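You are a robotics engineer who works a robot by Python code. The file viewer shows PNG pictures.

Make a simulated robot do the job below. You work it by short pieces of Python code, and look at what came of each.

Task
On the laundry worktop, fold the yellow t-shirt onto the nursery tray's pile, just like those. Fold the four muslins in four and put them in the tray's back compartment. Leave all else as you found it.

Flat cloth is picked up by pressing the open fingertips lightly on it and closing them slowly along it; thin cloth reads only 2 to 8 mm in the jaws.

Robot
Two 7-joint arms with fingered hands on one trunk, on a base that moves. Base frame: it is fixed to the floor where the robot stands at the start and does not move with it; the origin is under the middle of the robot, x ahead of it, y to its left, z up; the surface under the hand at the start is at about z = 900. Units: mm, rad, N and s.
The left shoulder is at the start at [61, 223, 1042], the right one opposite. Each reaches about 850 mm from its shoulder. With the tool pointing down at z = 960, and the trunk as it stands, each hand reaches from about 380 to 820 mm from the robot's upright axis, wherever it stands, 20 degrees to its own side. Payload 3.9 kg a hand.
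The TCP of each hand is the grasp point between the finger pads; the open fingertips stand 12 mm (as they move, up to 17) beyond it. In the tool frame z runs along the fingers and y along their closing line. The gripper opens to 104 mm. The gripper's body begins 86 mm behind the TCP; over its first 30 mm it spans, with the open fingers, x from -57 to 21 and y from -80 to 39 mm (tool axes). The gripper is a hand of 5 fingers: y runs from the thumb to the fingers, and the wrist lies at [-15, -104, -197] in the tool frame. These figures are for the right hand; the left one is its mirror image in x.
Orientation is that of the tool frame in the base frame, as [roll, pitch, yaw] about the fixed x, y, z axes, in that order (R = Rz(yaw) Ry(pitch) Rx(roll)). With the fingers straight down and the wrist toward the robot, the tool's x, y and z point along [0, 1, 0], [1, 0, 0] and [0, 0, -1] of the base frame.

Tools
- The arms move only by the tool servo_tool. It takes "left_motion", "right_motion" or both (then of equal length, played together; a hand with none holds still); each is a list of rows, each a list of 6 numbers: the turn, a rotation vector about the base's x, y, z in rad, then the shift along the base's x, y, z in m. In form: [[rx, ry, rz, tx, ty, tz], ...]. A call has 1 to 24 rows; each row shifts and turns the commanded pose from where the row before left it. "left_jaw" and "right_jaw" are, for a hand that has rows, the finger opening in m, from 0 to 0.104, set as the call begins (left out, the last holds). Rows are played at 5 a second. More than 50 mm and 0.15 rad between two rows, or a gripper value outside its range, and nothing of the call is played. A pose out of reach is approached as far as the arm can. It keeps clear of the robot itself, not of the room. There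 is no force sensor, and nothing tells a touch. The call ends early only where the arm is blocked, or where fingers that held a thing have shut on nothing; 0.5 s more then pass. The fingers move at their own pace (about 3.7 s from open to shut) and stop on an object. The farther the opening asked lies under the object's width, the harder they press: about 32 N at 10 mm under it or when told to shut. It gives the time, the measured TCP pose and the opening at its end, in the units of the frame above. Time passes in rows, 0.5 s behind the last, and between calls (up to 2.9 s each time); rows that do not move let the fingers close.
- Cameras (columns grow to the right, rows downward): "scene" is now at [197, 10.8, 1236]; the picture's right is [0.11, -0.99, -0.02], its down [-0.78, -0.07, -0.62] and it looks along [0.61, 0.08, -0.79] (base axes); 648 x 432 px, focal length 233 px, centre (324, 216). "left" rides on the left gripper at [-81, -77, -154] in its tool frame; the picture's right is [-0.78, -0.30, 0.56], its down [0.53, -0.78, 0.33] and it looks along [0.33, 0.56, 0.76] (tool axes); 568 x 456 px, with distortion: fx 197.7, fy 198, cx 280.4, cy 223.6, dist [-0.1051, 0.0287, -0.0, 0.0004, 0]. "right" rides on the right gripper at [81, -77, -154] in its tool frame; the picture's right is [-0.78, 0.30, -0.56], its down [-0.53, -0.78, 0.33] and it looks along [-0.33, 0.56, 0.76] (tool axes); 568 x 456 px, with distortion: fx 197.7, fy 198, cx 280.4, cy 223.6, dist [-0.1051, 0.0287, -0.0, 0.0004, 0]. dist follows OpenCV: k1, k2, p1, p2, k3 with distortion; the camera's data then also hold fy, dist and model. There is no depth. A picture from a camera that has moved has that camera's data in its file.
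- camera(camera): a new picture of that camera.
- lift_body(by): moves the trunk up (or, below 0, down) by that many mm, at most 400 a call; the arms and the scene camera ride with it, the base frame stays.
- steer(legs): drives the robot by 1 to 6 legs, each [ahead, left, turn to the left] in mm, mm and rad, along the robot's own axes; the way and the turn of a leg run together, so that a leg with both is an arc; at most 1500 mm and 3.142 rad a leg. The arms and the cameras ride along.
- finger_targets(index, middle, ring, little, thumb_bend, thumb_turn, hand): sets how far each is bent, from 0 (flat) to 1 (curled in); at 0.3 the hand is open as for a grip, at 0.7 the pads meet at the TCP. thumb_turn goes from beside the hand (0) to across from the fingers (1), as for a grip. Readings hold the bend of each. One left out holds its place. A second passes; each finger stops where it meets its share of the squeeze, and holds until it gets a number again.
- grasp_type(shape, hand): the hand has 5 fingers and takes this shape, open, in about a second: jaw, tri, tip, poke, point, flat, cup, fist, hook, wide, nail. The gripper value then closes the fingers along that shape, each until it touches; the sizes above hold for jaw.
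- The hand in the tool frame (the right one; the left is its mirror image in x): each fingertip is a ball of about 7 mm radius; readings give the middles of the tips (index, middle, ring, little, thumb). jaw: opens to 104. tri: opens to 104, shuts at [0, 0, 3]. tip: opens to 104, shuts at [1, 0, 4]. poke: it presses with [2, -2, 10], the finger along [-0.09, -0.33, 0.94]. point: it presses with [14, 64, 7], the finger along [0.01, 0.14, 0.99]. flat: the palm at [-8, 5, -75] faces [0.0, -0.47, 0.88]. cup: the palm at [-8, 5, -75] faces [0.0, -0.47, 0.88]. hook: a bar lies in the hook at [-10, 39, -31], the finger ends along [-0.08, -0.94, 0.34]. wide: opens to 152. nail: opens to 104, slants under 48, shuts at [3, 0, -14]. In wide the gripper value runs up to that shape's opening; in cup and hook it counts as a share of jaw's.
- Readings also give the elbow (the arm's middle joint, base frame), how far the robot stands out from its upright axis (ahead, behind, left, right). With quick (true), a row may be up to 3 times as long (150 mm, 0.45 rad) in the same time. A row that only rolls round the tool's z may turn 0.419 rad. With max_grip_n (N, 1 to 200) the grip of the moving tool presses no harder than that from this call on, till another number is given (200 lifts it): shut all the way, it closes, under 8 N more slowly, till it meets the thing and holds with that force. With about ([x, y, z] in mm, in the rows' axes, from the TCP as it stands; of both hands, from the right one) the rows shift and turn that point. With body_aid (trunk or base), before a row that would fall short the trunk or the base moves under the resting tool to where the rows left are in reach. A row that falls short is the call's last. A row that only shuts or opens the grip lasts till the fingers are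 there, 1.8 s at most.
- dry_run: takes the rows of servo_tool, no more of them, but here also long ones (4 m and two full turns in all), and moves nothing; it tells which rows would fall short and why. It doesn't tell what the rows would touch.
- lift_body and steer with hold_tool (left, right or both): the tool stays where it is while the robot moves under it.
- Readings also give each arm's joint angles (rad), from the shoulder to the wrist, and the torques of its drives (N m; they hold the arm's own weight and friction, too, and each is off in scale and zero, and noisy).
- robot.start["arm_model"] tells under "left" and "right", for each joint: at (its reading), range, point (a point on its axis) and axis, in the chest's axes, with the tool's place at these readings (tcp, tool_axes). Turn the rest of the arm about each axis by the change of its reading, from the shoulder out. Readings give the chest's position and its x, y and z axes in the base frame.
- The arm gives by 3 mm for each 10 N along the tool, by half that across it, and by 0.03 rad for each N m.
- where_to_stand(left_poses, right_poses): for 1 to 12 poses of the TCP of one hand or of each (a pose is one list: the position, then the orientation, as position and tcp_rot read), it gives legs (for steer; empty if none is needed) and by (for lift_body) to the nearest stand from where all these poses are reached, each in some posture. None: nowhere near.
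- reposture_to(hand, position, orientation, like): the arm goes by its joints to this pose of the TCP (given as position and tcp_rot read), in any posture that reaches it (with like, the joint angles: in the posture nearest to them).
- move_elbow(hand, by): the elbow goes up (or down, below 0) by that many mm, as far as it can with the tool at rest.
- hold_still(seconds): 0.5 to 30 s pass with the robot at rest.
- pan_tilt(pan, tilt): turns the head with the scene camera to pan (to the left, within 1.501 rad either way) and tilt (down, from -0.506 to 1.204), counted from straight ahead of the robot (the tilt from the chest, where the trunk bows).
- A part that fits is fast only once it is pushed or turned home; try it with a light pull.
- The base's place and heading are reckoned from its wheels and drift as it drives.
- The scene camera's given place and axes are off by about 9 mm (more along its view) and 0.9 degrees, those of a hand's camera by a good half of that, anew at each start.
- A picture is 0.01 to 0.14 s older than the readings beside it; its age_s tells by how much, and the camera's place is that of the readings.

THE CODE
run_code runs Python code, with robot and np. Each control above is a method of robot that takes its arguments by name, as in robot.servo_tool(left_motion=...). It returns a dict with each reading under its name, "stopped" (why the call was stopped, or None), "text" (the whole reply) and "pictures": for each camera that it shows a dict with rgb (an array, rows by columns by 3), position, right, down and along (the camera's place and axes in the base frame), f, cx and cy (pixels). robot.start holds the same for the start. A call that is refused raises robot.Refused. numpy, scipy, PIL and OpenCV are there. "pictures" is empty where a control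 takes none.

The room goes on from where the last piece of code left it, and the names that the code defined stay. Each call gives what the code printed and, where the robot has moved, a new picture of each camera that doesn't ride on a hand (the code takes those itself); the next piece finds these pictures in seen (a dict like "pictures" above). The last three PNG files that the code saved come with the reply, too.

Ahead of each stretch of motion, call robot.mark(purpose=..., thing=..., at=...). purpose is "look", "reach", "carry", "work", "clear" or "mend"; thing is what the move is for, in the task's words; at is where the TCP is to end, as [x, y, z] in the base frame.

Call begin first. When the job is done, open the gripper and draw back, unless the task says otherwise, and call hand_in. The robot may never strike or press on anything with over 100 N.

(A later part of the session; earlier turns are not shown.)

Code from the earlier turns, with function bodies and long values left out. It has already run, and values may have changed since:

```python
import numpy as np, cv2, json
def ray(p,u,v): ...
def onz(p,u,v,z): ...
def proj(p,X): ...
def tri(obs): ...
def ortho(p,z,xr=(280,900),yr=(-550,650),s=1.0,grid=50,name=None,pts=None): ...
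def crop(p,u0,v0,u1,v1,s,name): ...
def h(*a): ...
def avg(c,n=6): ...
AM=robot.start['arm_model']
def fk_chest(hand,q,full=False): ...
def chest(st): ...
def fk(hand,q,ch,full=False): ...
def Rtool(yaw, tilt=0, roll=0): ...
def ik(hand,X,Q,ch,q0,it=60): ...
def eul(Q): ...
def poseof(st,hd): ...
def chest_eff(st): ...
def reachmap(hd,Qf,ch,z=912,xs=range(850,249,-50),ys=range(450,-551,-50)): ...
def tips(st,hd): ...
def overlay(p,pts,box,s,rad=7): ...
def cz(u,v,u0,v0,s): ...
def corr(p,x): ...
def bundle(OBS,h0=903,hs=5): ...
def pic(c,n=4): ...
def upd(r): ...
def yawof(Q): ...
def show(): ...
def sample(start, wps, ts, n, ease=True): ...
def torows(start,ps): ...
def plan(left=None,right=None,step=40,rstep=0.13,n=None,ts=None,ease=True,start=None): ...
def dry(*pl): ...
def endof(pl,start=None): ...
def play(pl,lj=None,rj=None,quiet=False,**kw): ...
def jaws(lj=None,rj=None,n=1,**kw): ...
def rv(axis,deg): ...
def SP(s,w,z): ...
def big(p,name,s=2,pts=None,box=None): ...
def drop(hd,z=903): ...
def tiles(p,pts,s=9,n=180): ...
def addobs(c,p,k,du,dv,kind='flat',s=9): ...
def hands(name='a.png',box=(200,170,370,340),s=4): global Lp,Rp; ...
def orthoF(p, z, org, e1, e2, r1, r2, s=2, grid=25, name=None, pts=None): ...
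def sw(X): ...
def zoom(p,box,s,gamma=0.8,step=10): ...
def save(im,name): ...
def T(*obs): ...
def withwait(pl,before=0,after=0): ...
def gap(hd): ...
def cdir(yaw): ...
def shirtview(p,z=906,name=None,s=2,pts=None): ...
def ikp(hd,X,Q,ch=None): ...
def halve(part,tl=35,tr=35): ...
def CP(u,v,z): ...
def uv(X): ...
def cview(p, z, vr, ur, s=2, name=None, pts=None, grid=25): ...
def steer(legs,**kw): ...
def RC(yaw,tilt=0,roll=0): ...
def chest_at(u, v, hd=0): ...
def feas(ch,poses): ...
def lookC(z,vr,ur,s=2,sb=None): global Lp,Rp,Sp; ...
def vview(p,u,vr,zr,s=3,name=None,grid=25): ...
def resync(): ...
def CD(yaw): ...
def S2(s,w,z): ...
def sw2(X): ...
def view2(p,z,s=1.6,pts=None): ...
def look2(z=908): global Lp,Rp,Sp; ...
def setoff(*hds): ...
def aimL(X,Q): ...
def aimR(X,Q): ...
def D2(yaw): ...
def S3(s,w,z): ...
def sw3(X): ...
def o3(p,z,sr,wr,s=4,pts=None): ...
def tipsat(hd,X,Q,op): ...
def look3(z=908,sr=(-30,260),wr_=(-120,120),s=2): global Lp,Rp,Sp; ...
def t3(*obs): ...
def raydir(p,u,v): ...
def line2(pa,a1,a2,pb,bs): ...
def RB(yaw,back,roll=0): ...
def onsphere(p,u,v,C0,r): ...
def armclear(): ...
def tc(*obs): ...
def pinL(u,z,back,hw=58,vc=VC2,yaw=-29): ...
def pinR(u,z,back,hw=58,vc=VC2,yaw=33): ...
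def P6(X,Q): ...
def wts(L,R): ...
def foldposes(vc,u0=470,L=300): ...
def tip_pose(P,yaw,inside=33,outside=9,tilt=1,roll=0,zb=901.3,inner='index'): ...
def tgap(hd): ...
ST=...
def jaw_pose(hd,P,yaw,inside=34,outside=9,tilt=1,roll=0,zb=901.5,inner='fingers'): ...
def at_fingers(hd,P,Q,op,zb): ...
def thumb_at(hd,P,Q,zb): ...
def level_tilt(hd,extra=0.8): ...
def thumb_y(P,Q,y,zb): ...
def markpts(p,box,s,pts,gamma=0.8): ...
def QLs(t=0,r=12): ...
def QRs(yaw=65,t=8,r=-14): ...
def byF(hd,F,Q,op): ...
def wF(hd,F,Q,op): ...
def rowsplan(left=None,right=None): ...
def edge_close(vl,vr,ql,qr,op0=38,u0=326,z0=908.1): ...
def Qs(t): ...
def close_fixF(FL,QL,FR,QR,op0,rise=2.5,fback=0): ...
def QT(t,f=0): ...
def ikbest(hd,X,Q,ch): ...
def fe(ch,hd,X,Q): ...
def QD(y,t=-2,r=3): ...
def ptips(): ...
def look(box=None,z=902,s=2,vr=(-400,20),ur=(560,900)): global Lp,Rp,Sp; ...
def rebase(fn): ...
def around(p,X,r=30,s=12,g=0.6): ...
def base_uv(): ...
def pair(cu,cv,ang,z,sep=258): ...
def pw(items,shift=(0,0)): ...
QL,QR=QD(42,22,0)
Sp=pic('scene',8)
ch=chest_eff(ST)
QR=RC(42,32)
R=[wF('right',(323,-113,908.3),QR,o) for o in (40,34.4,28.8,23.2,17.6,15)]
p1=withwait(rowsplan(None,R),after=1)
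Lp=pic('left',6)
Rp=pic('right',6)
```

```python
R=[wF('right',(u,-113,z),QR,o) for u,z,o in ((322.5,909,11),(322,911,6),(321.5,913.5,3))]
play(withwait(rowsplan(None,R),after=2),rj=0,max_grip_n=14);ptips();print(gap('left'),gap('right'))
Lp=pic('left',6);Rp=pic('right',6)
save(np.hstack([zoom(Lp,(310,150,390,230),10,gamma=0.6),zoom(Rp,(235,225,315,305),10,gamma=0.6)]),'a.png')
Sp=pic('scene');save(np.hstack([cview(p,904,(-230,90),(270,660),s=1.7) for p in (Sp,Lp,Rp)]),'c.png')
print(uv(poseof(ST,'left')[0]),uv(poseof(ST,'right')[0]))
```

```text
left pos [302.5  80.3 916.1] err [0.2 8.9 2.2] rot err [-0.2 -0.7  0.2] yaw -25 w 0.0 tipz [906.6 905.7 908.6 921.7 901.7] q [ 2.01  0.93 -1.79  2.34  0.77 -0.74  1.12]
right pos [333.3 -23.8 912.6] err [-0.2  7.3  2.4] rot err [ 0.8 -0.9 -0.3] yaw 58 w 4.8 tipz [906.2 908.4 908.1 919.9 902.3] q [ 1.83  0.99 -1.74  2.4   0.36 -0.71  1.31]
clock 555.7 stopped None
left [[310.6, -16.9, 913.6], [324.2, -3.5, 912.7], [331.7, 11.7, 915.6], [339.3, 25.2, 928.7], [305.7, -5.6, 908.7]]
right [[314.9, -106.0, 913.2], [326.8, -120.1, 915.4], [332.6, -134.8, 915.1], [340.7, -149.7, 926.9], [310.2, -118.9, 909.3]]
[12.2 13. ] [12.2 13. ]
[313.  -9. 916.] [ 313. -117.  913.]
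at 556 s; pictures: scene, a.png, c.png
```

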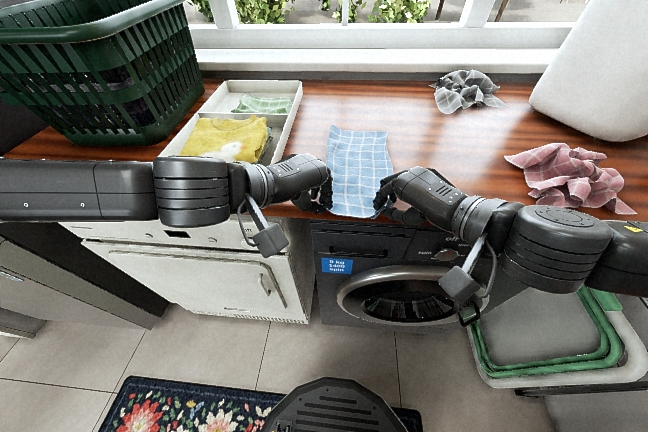

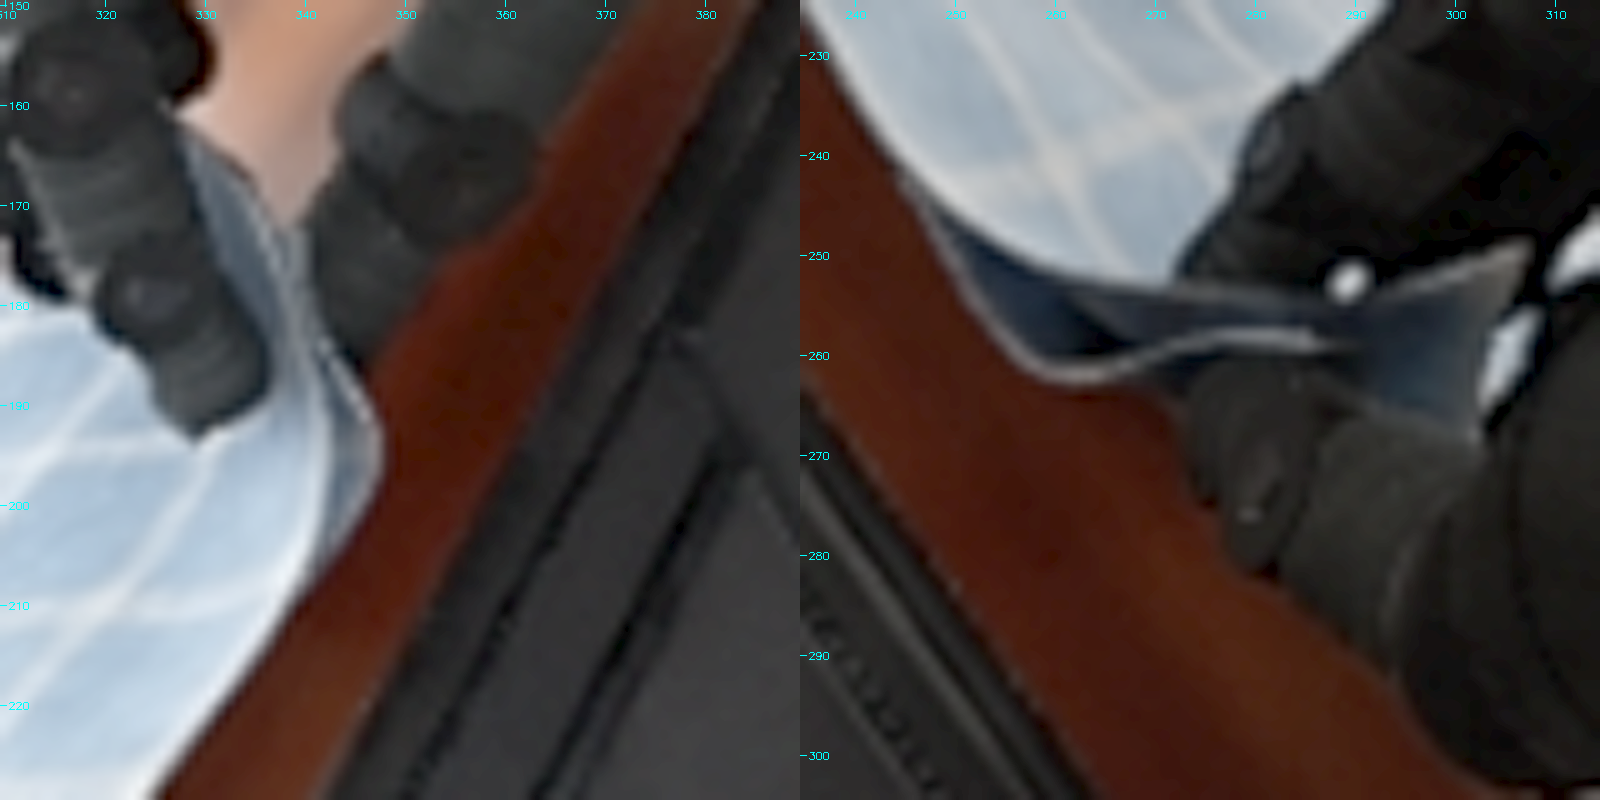

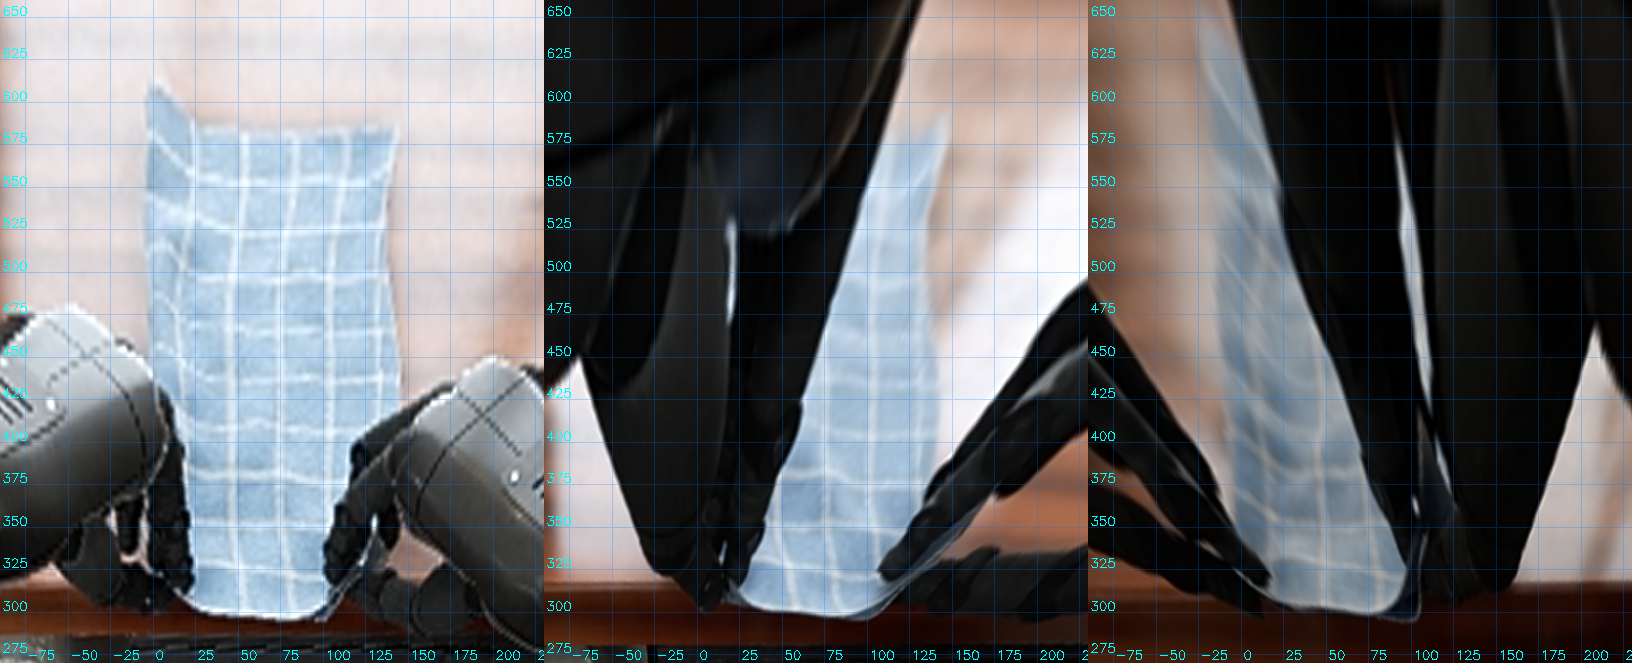

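```python
L=[];R=[]
for u,z,y,tl,tr,r,dv in [(322,940,41,21,28,1,0),(340,972,38,18,22,3,1),(385,1010,33,12,13,7,2),(445,1022,28,5,5,10,3),(505,1000,24,-2,-2,13,4),(545,962,22,-6,-6,14,4)]:
    L.append(aimL(CP(u,-9-dv,z),RC(-y,tl,-r)));R.append(aimR(CP(u,-117-dv,z),RC(y,tr,r)))
pl=plan(left=L,right=R,step=26)
if dry(pl):
    robot.mark(purpose='work',thing='blue muslin',at=CP(568,-67,924).tolist())
    play(pl);setoff();print(gap('left'),gap('right'))
    Sp=pic('scene');Lp=pic('left');Rp=pic('right')
    save(np.hstack([zoom(Lp,(200,130,480,380),3,step=20),zoom(Rp,(90,130,370,380),3,step=20)]),'b.png')
    save(np.hstack([cview(p,904,(-200,60),(390,660),s=2.1) for p in (Sp,Lp,Rp)]),'c.png')
```

```text
DRY 15 rows: every row is in reach
left pos [526.5 142.6 961.8] err [0.7 8.6 1.3] rot err [-0.1 -0.7  0.2] yaw -7 w 0.0 tipz [952.8 946.9 947.4 956.4 952.5] q [ 1.99  0.27 -1.67  0.85  1.88 -1.1   0.24]
right pos [557.3  39.1 962. ] err [0.2 7.9 2. ] rot err [ 0.5 -1.3 -0.2] yaw 40 w 1.2 tipz [952.7 949.2 948.4 955.8 954. ] q [ 2.    0.28 -1.7   0.87  1.89 -1.08  0.24]
clock 559.3 stopped None
OFF {'left': array([-0.7, -8.6, -1.3]), 'right': array([-0.2, -7.9, -2. ])}
[12.2 13. ] [12.1 12.6]
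at 559 s; pictures: scene, b.png, c.png
```

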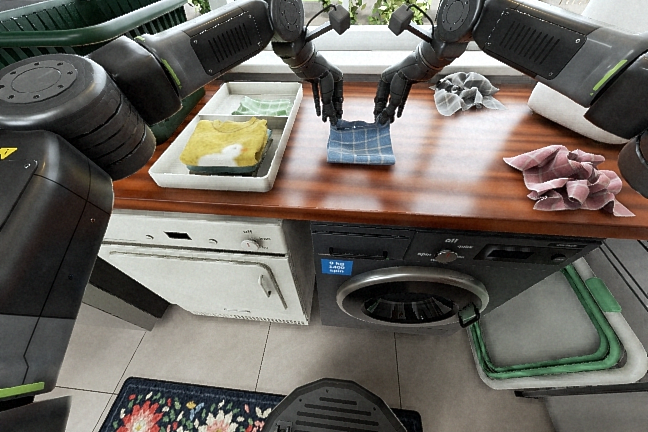

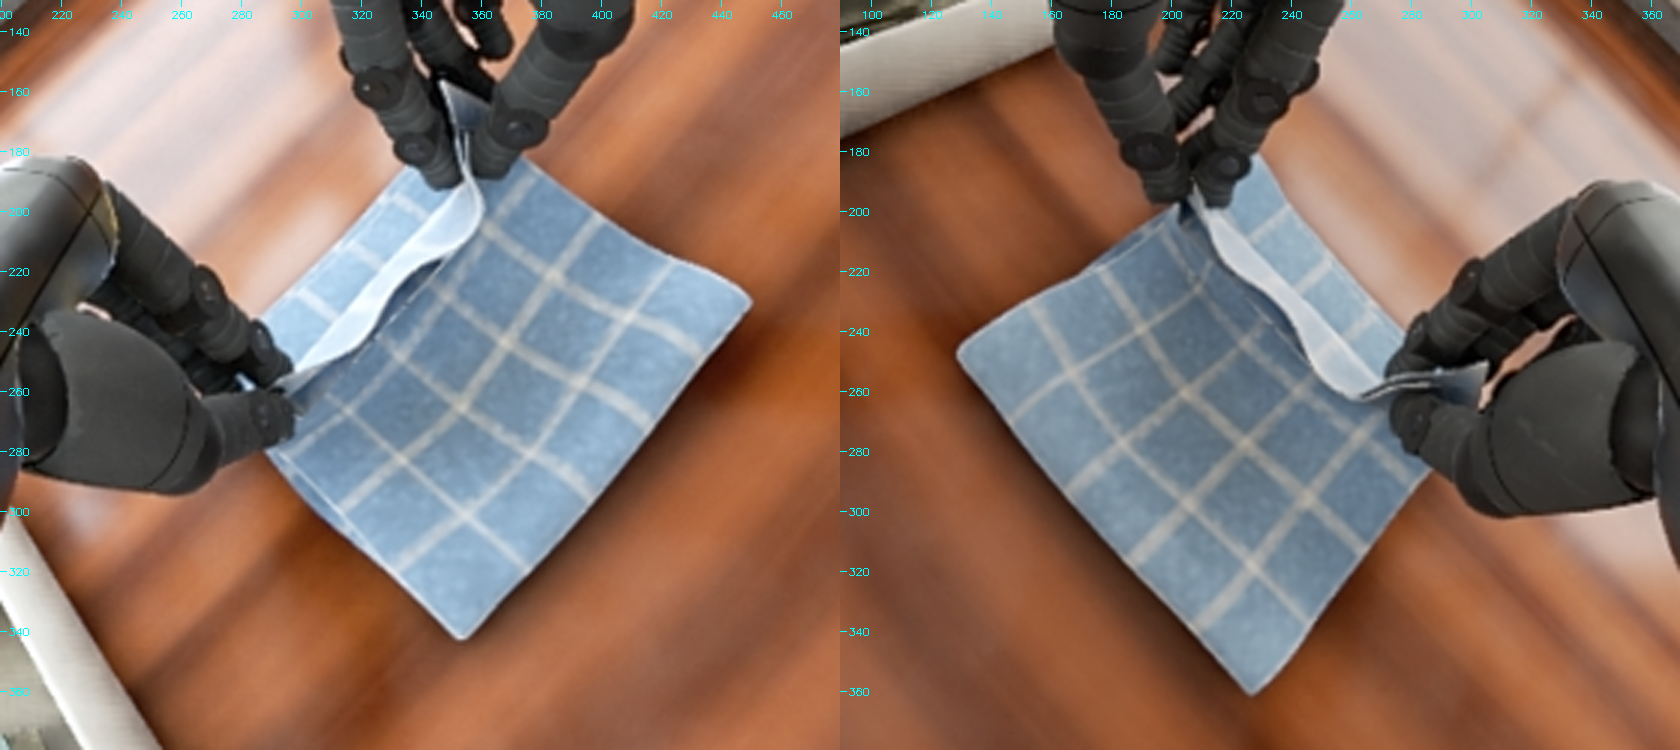

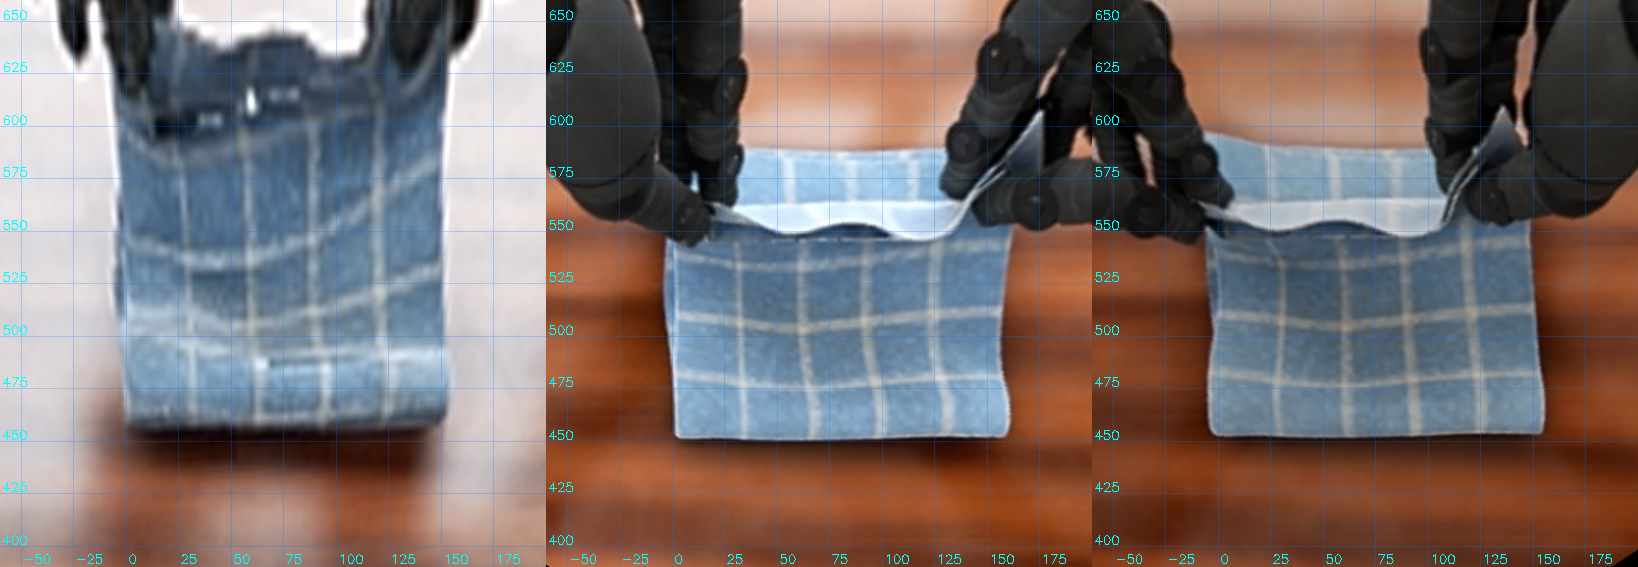

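```python
def Qs(t): return RC(-22,t,-14),RC(22,t,14)
a,b=Qs(-6)
p1=plan(left=[aimL(CP(561,-13,946),a),aimL(CP(569,-13,924),a)],right=[aimR(CP(559,-121,946),b),aimR(CP(566,-121,924),b)],n=5)
if dry(p1):
    play(p1,quiet=True);print(gap('left'),gap('right'))
    Lw=[];Rw=[]
    for du,z,t in [(0,924,-5),(2,925,-4),(5,927,-2),(8,930,0),(10,936,2),(11,948,4),(9,968,6),(-4,985,7)]:
        a,b=Qs(t);Lw.append(aimL(CP(569+du,-13,z),a));Rw.append(aimR(CP(566+du,-121,z),b))
    robot.mark(purpose='clear',thing='blue muslin',at=CP(565,-67,985).tolist())
    play(rowsplan(Lw,Rw),lj=30,rj=30)
    Sp=pic('scene');Lp=pic('left');Rp=pic('right')
    save(np.hstack([zoom(Lp,(260,180,500,400),3.5,step=20),zoom(Rp,(80,180,320,400),3.5,step=20)]),'b.png')
    save(np.hstack([cview(p,912,(-200,60),(390,660),s=2.1) for p in (Sp,Lp,Rp)]),'c.png')
```

```text
DRY 5 rows: every row is in reach
[11.1 12.1] [12.1 12.6]
left pos [544.4 147.8 986.4] err [-0.3  8.4  2.7] rot err [ 0.2 -0.6  0. ] yaw -4 w 29.6 tipz [979.5 976.2 976.1 983.8 973.5] q [ 2.04  0.38 -1.72  1.04  1.78 -0.85  0.39]
right pos [571.8  43.5 985.7] err [-1.2  7.8  2.7] rot err [ 0.1 -1.  -0.4] yaw 36 w 30.4 tipz [979.5 975.4 975.8 984.1 973.2] q [ 2.05  0.39 -1.76  1.08  1.78 -0.83  0.41]
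clock 564.7 stopped None
at 565 s; pictures: scene, b.png, c.png
```

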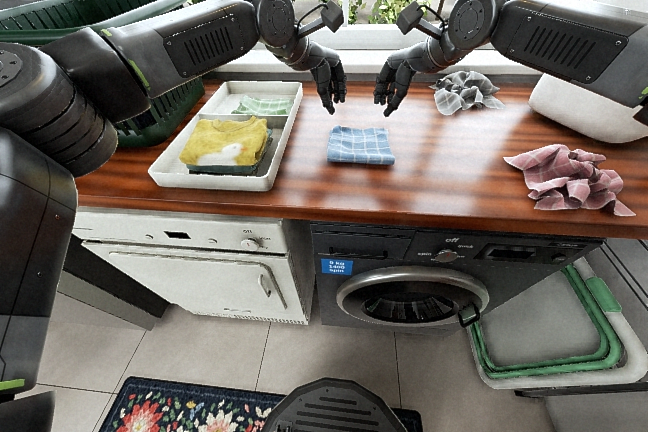

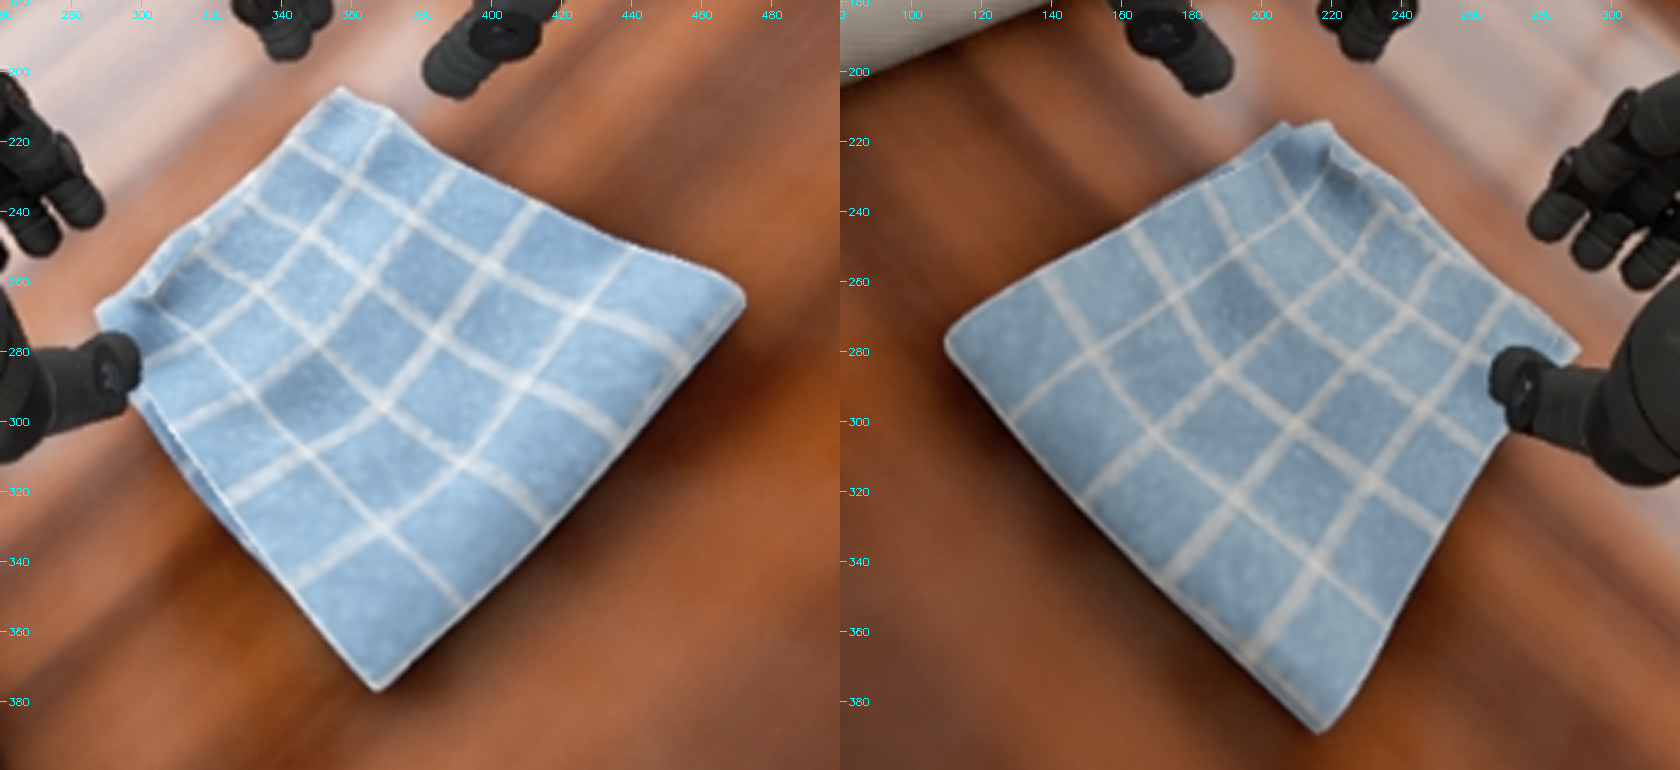

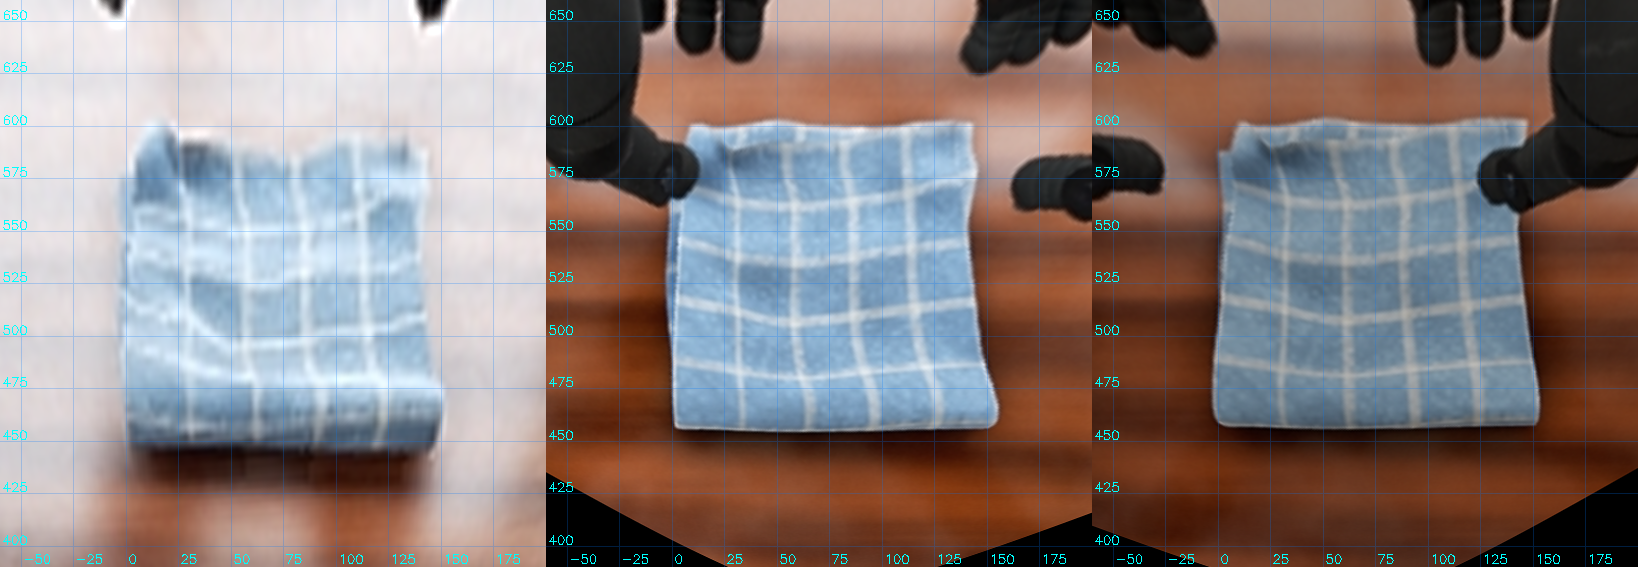

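```python
def loop_pinch(FL,FR,name,op=30):
    global QL,QR
    QL=RC(-19,4,-2);QR=RC(33,4,6)
    pl=plan(left=[wF('left',(FL[0]+32,FL[1]+3,972),QL,op),wF('left',(FL[0],FL[1],942),QL,op),wF('left',(*FL,926),QL,op)],
        right=[wF('right',(FR[0]+32,FR[1],972),QR,op),wF('right',(FR[0],FR[1],942),QR,op),wF('right',(*FR,926),QR,op)],step=28)
    if not dry(pl): return
    robot.mark(purpose='reach',thing=name,at=CP(FL[0]-10,(FL[1]+FR[1])/2,915).tolist())
    play(pl,lj=op,rj=op,quiet=True);setoff()
    fl=(*FL,912);fr=(*FR,911.8)
    play(plan(left=[wF('left',fl,QL,op)],right=[wF('right',fr,QR,op)],n=3),quiet=True);ptips();hands('a.png')
    play(withwait(close_fixF(fl,QL,fr,QR,op,rise=1.5,fback=3),after=3),lj=0,rj=0,max_grip_n=14)
    print(gap('left'),gap('right'));hands('b.png')
loop_pinch((480,-19),(482,-121),'blue muslin')
```

```text
DRY 6 rows: every row is in reach
OFF {'left': array([-0.8, -9.3, -1.4]), 'right': array([ 1.4, -7.6, -2.7])}
left [[477.5, -27.6, 912.7], [482.3, -13.0, 913.1], [489.5, 3.2, 916.2], [494.4, 18.9, 927.6], [437.2, -6.9, 910.1]]
right [[478.8, -114.4, 912.8], [487.3, -128.6, 911.0], [496.5, -142.4, 913.5], [505.0, -155.5, 924.0], [443.8, -143.4, 909.3]]
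left pos [455.8 115.3 917.7] err [1.2 9.4 2.2] rot err [ 0.2 -0.8 -0. ] yaw -2 w 0.0 tipz [907.2 907.6 910.3 922.1 905.9] q [ 2.16  0.46 -1.96  1.6   1.35 -0.84  0.99]
right pos [488.7  16.  917. ] err [-0.   7.7  2.9] rot err [ 0.7 -0.7 -0.2] yaw 49 w 0.0 tipz [905.9 903.9 906.3 917.4 905.3] q [ 2.06  0.55 -1.87  1.52  1.62 -0.74  0.48]
clock 571.2 stopped None
[12.5 10.3] [13.  13.5]
at 571 s; pictures: scene, a.png, b.png
```

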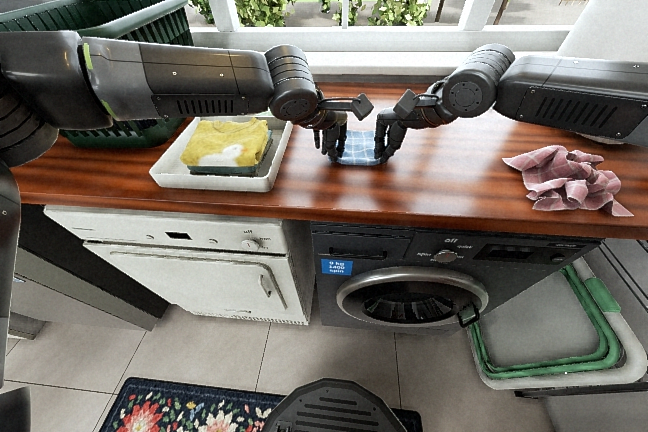

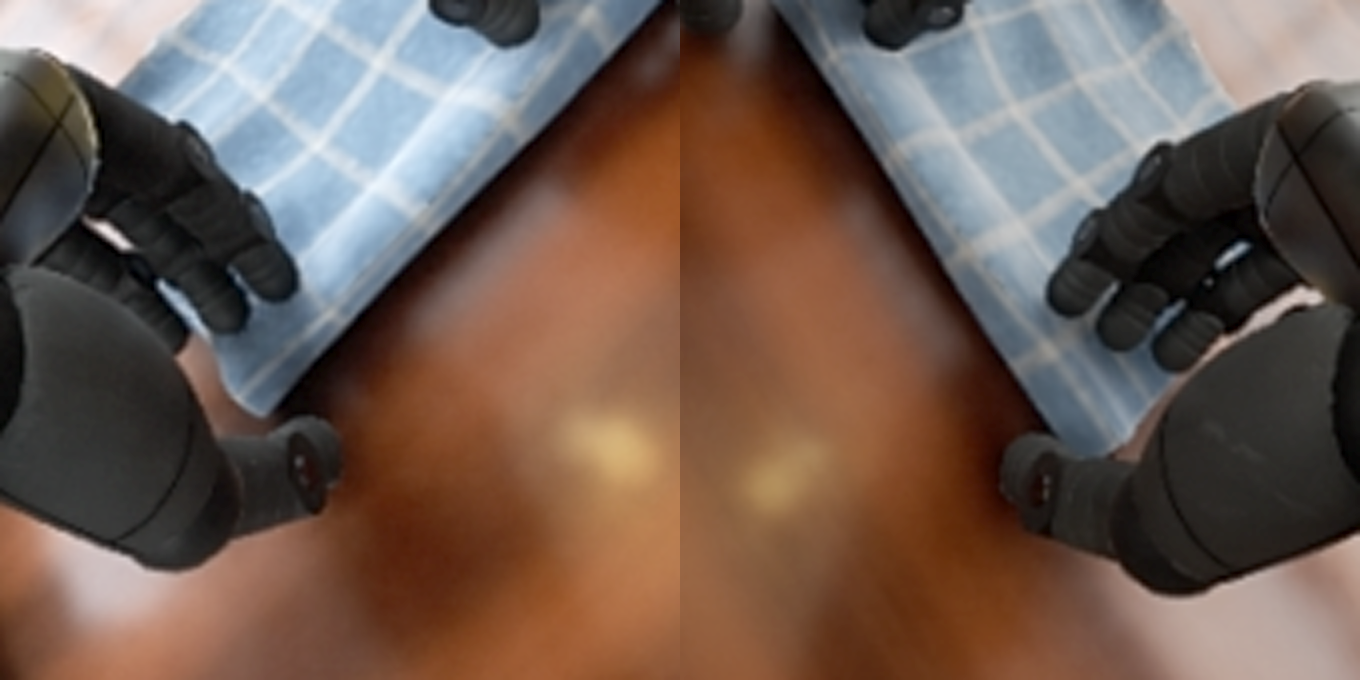

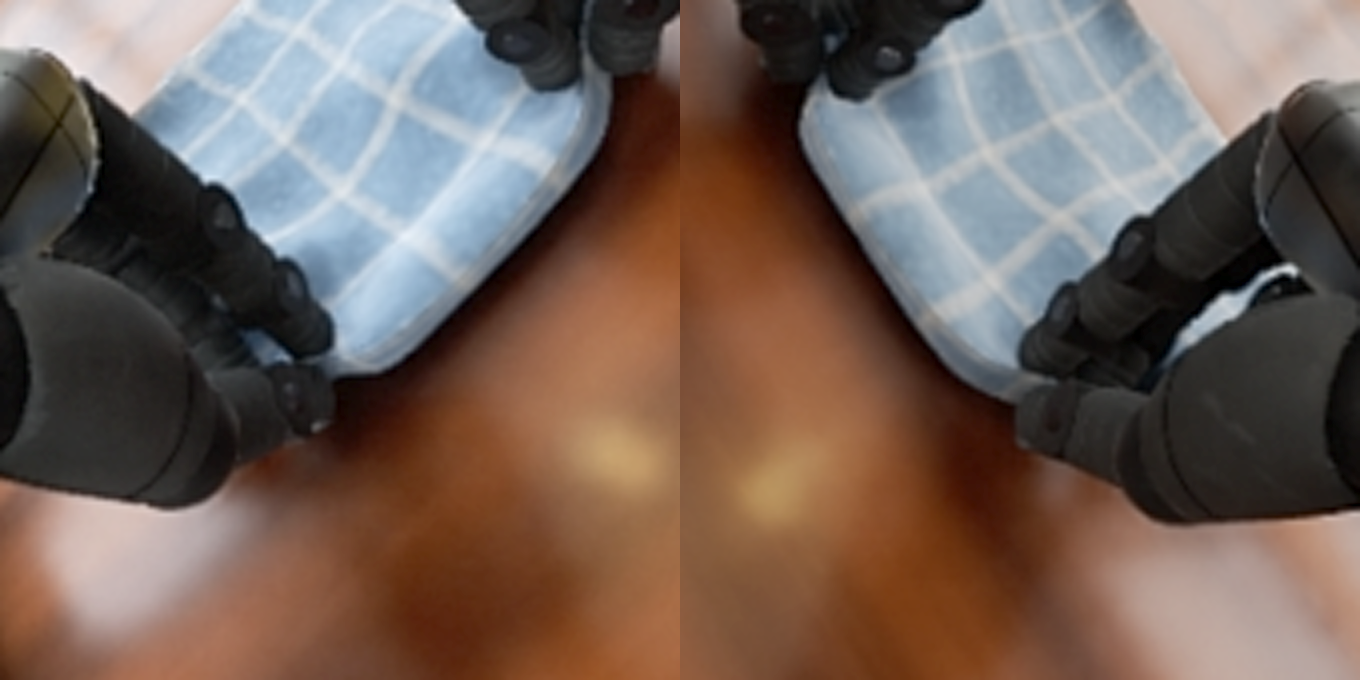

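```python
def QT(t,f=0): return RC(-4-4*f,t,0),RC(42-3*f,t,10-2*f)
def lift_folded(name):
    XL=uv(poseof(ST,'left')[0]);XR=uv(poseof(ST,'right')[0]);print(XL,XR)
    Lw=[];Rw=[]
    for du,dv,z,t,f in [(4,0,945,10,0),(35,0,1010,18,.3),(70,4,1080,25,.7),(100,25,1124,29,1)]:
        Lw.append(aimL(CP(XL[0]+du,XL[1]+1+dv,z),RC(-19+15*f,t,-2+2*f)));Rw.append(aimR(CP(XR[0]+du,XR[1]-1+dv,z),RC(33+9*f,t,6+4*f)))
    pl=plan(left=Lw,right=Rw,step=25)
    if dry(pl):
        robot.mark(purpose='carry',thing=name,at=CP(637,208,955).tolist())
        play(pl);setoff();print(gap('left'),gap('right'),armclear())
        global Sp,Lp,Rp
        Sp=pic('scene');Lp=pic('left');Rp=pic('right')
        save(np.hstack([zoom(Lp,(200,130,480,380),3,step=20),zoom(Rp,(90,130,370,380),3,step=20)]),'b.png')
lift_folded('blue muslin')
for bv in (30,45,60):
    ch=chest_at(-16,bv,0);P=[]
    for u,z,t in [(730,1124,29),(765,1088,32),(750,1065,32),(637,955,13)]:
        a,b=QT(t);P+=[fe(ch,'left',CP(u,260,z),a),fe(ch,'right',CP(u,154,z),b)]
    print(bv,P)
```

```text
[470. -19. 918.] [ 473. -123.  917.]
DRY 12 rows: every row is in reach
left pos [ 544.3  167.9 1123.6] err [0.5 8.6 1. ] rot err [ 0.4 -0.5 -0.2] yaw 12 w 0.0 tipz [1115.4 1114.7 1117.3 1128.3 1109.7] q [ 2.36  0.36 -1.9   1.32  1.14 -0.91  1.14]
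right pos [ 579.5   67.8 1123. ] err [0.5 7.6 1.7] rot err [ 0.5 -0.6 -0.5] yaw 53 w 0.0 tipz [1114.7 1111.7 1110.3 1119.8 1108.3] q [ 2.06  0.39 -1.48  0.96  1.96 -0.75 -0.09]
clock 574.7 stopped None
OFF {'left': array([-0.5, -8.6, -1. ]), 'right': array([-0.5, -7.6, -1.7])}
[11.6  8.8] [13.  13.5] (array([ 383.,   35., 1244.]), array([ 173.,  255., 1213.]), 350)
30 ['1.2', '0.3', '1.2', ' x ', '1.3', '0.4', '1.7', '1.1']
45 ['1.2', '0.4', '1.2', ' x ', '1.3', '0.5', '1.7', '1.1']
60 ['1.3', '0.5', '1.2', ' x ', '1.3', '0.6', '1.7', '1.2']
at 575 s; pictures: scene, b.png
```

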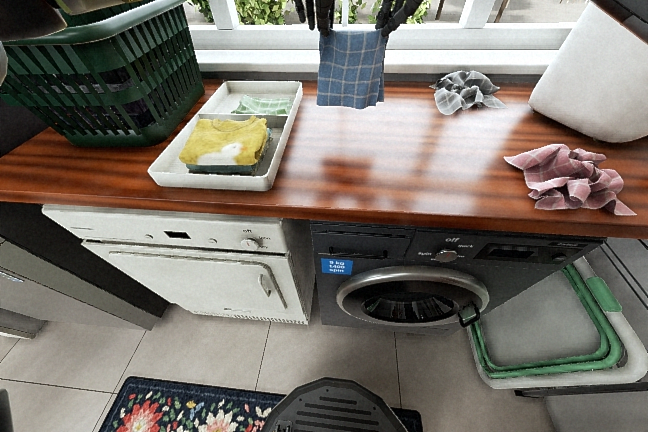

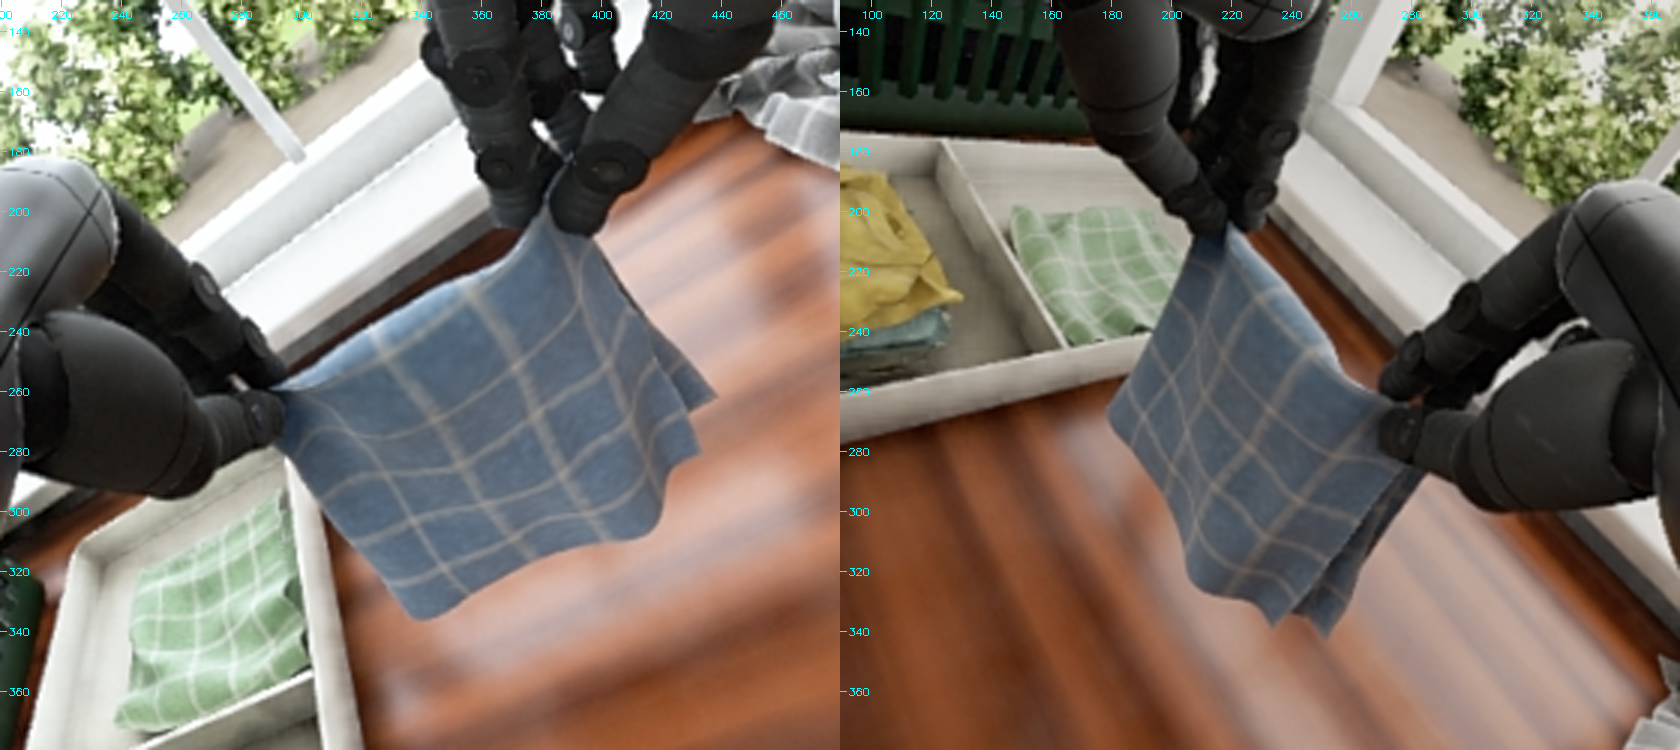

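```python
bu,bv=base_uv()
steer([[-16-bu,55-bv,0.288-ST['robot x, y, heading'][2]]]);setoff();print(base_uv(),armclear(),gap('left'),gap('right'))
XL=uv(poseof(ST,'left')[0]);XR=uv(poseof(ST,'right')[0]);print(XL,XR)
sep=XL[1]-XR[1]
pl=plan(left=[aimL(CP(735,258,1124),RC(-3,30,0))],right=[aimR(CP(735,258-sep,1124),RC(41,34,9))],step=25)
if dry(pl):
    play(pl);setoff();print(armclear(),gap('left'),gap('right'))
    Sp=pic('scene');Lp=pic('left');Rp=pic('right')
    save(np.hstack([zoom(Lp,(200,170,480,420),3,step=20),zoom(Rp,(90,170,370,420),3,step=20)]),'b.png')
    save(zoom(Sp,(180,0,400,170),5),'a.png')
```

```text
base [-125.2   -107.9      0.287] -> [-35.2    49.4     0.289] None
left pos [ 637.7  321.1 1124.7] err [4.5 3.2 2.1] rot err [ 0.5 -0.6 -0.7] yaw 12 w 0.0 tipz [1116.6 1115.8 1118.5 1129.4 1110.8] q [ 2.41  0.4  -1.9   1.4   1.13 -0.95  1.18]
right pos [ 671.4  220.4 1122.7] err [2.8 1.5 1.4] rot err [ 0.6 -0.5 -1. ] yaw 52 w 0.0 tipz [1114.5 1111.4 1109.9 1119.4 1108. ] q [ 2.1   0.45 -1.5   1.09  1.92 -0.73  0.  ]
clock 577.1 stopped None
OFF {'left': array([-4.5, -3.2, -2.1]), 'right': array([-2.8, -1.5, -1.4])}
[-19.72009664  57.36303504] (array([ 516.,  156., 1244.]), array([ 297.,  389., 1223.]), 184) [11.6  8.8] [13.  13.5]
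[ 703.  127. 1125.] [ 706.   21. 1123.]
DRY 7 rows: every row is in reach
left pos [ 631.   457.3 1123.4] err [4.  4.3 1.5] rot err [ 0.5 -0.6 -0.7] yaw 13 w 0.0 tipz [1115.3 1114.5 1117.2 1128.  1109.5] q [ 2.37  0.63 -1.9   1.35  1.18 -0.8   0.92]
right pos [ 661.5  355.9 1123.9] err [2.7 2.9 1.3] rot err [ 0.2 -0.4 -0.8] yaw 51 w 0.0 tipz [1116.  1113.3 1111.6 1121.  1108.7] q [ 2.09  0.1  -1.53  0.83  1.78 -0.58  0.14]
clock 579.3 stopped None
OFF {'left': array([-4. , -4.3, -1.5]), 'right': array([-2.7, -2.9, -1.3])}
(array([ 546.,  286., 1240.]), array([ 277.,  458., 1194.]), 116) [11.6  8.8] [13.  13.5]
at 580 s; pictures: scene, b.png, a.png
```

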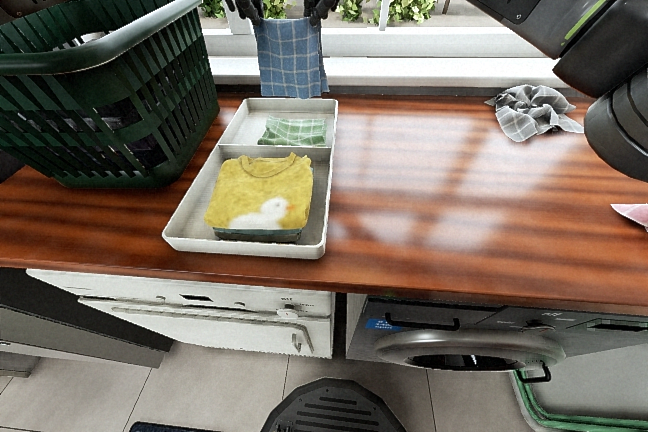

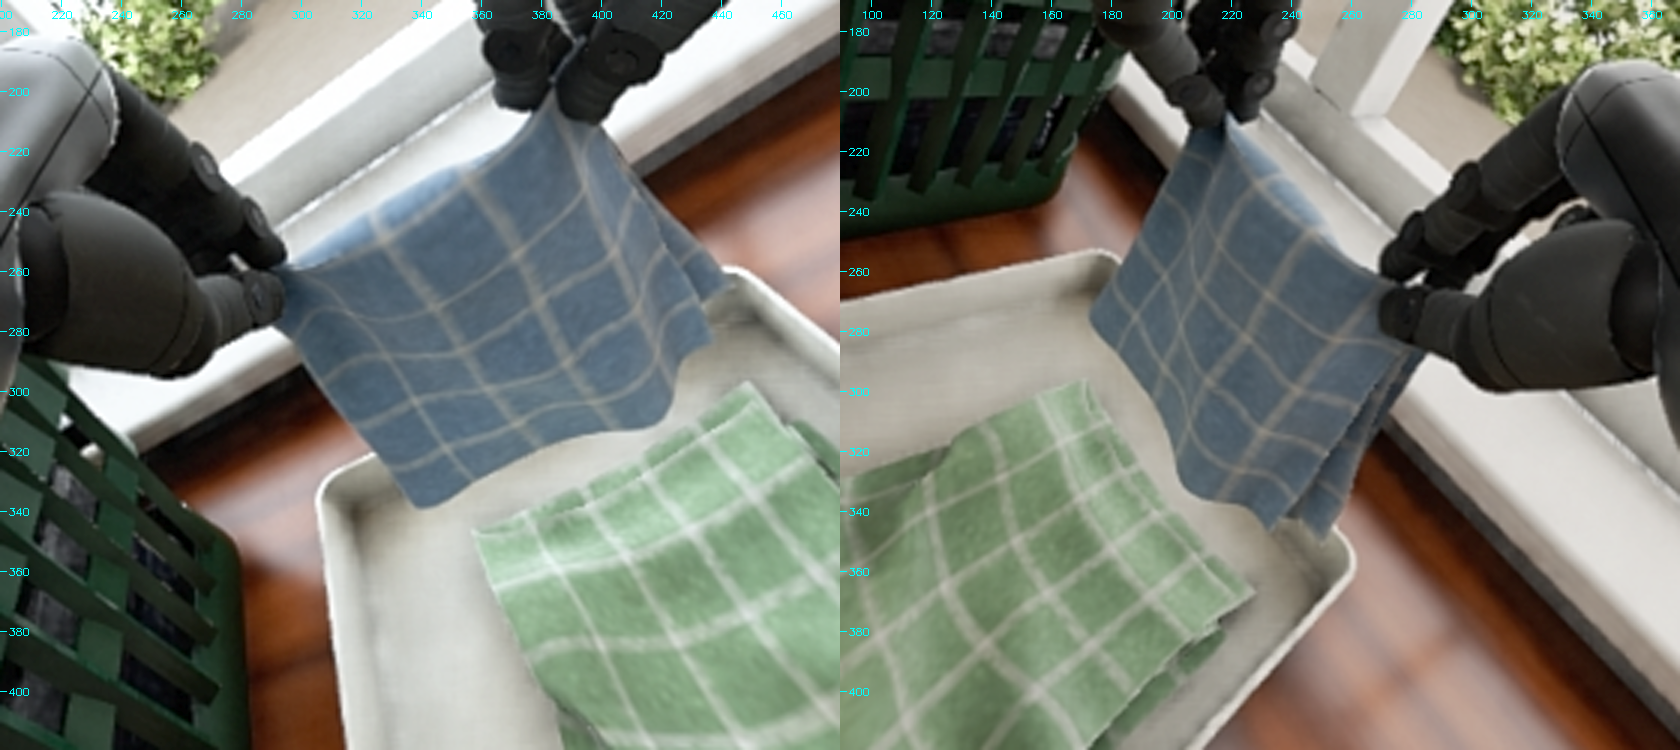

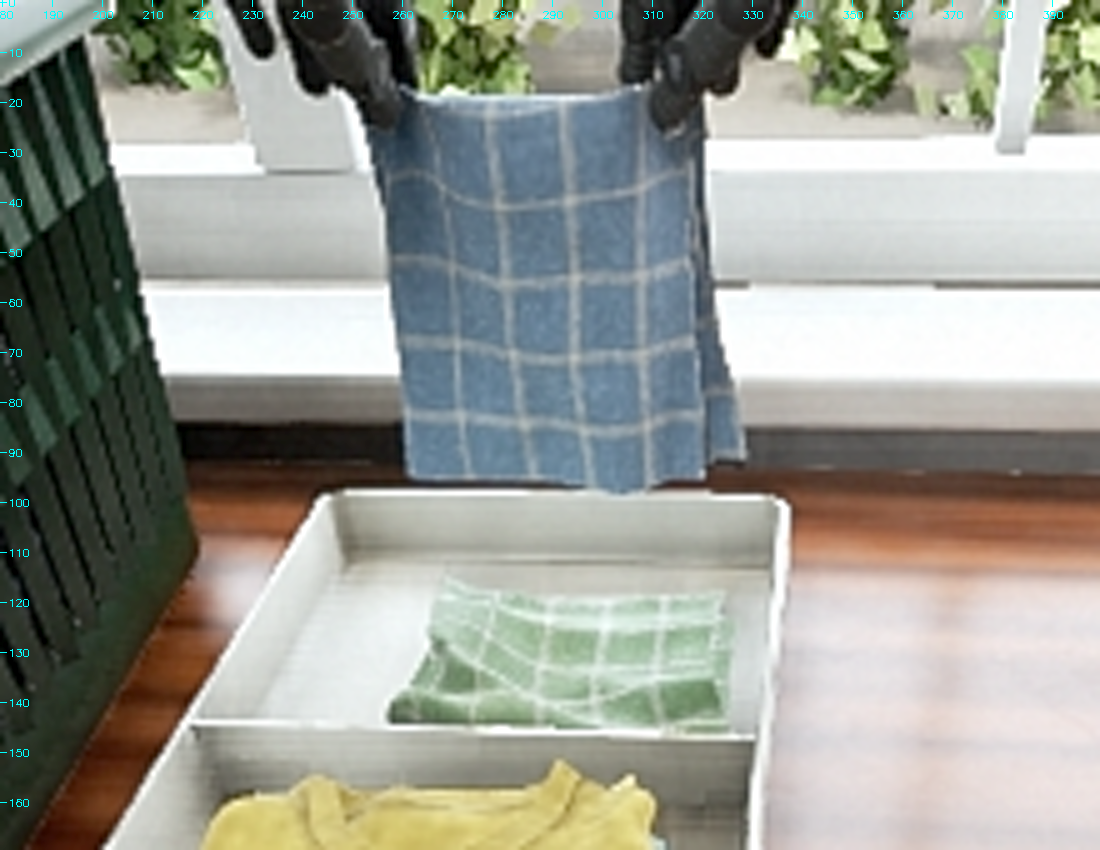

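```python
print(tc((Sp,261,95),(Lp,340,339),(Rp,173,275)),tc((Sp,320.5,95),(Lp,437,284),(Rp,233,346)),tc((Sp,329,92),(Lp,442,266),(Rp,251,349)),tc((Sp,304,98),(Lp,418,311),(Rp,205,335)))
print(uv(onz(Lp,358,346,912)),uv(onz(Lp,449,297,912)),uv(onz(Rp,228,367,912)))
r=robot.move_elbow(hand='left',by=60);upd(r);print(r['stopped'],armclear())
```

```text
([736.0, 285.0, 974.0], array([3.2, 1.9, 1.8])) ([746.0, 147.0, 972.0], array([0.4, 1.5, 1.6])) ([765.0, 128.0, 972.0], array([0.5, 1.9, 2.3])) ([725.0, 182.0, 974.0], array([1.2, 1. , 2.1]))
[751. 282. 912.] [759. 137. 912.] [762. 137. 912.]
None (array([ 546.,  286., 1240.]), array([ 249.,  425., 1255.]), 141)
at 582 s; pictures: scene
```

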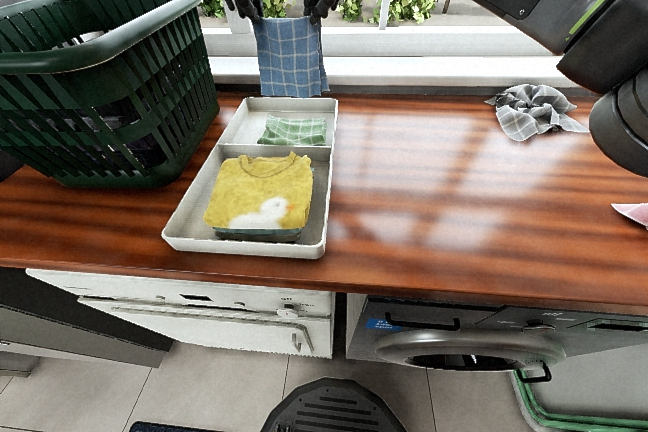

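```python
def laypath(items,vl,sep):
    Lw=[];Rw=[]
    for u,z,t,f,tr in items:
        Lw.append(aimL(CP(u,vl,z),RC(-3-3*f,t,0)));Rw.append(aimR(CP(u,vl-sep,z),RC(41-2*f,tr,9-f)))
    return plan(left=Lw,right=Rw,step=18)
pl=laypath([(759,1084,32,0,36),(748,1060,32,0,35),(717,1034,30,.2,31)],258,sep)
if dry(pl):
    play(pl,quiet=True);print(armclear(),gap('left'),gap('right'))
    if armclear()[2]>88:
        pl=laypath([(680,1000,25,.6,25),(655,977,20,.6,20),(638,954,14,.6,14)],258,sep)
        if dry(pl): play(pl);print(armclear(),gap('left'),gap('right'))
    Sp=pic('scene');Lp=pic('left');Rp=pic('right')
    save(np.hstack([zoom(Lp,(160,110,440,360),3,step=20),zoom(Rp,(130,110,410,360),3,step=20)]),'b.png')
    save(zoom(Sp,(180,0,400,170),5),'a.png')
```

```text
DRY 8 rows: every row is in reach
(array([ 528.,  287., 1150.]), array([ 267.,  477., 1184.]), 83) [11.6  8.8] [13.  13.5]
at 585 s; pictures: scene, b.png, a.png
```

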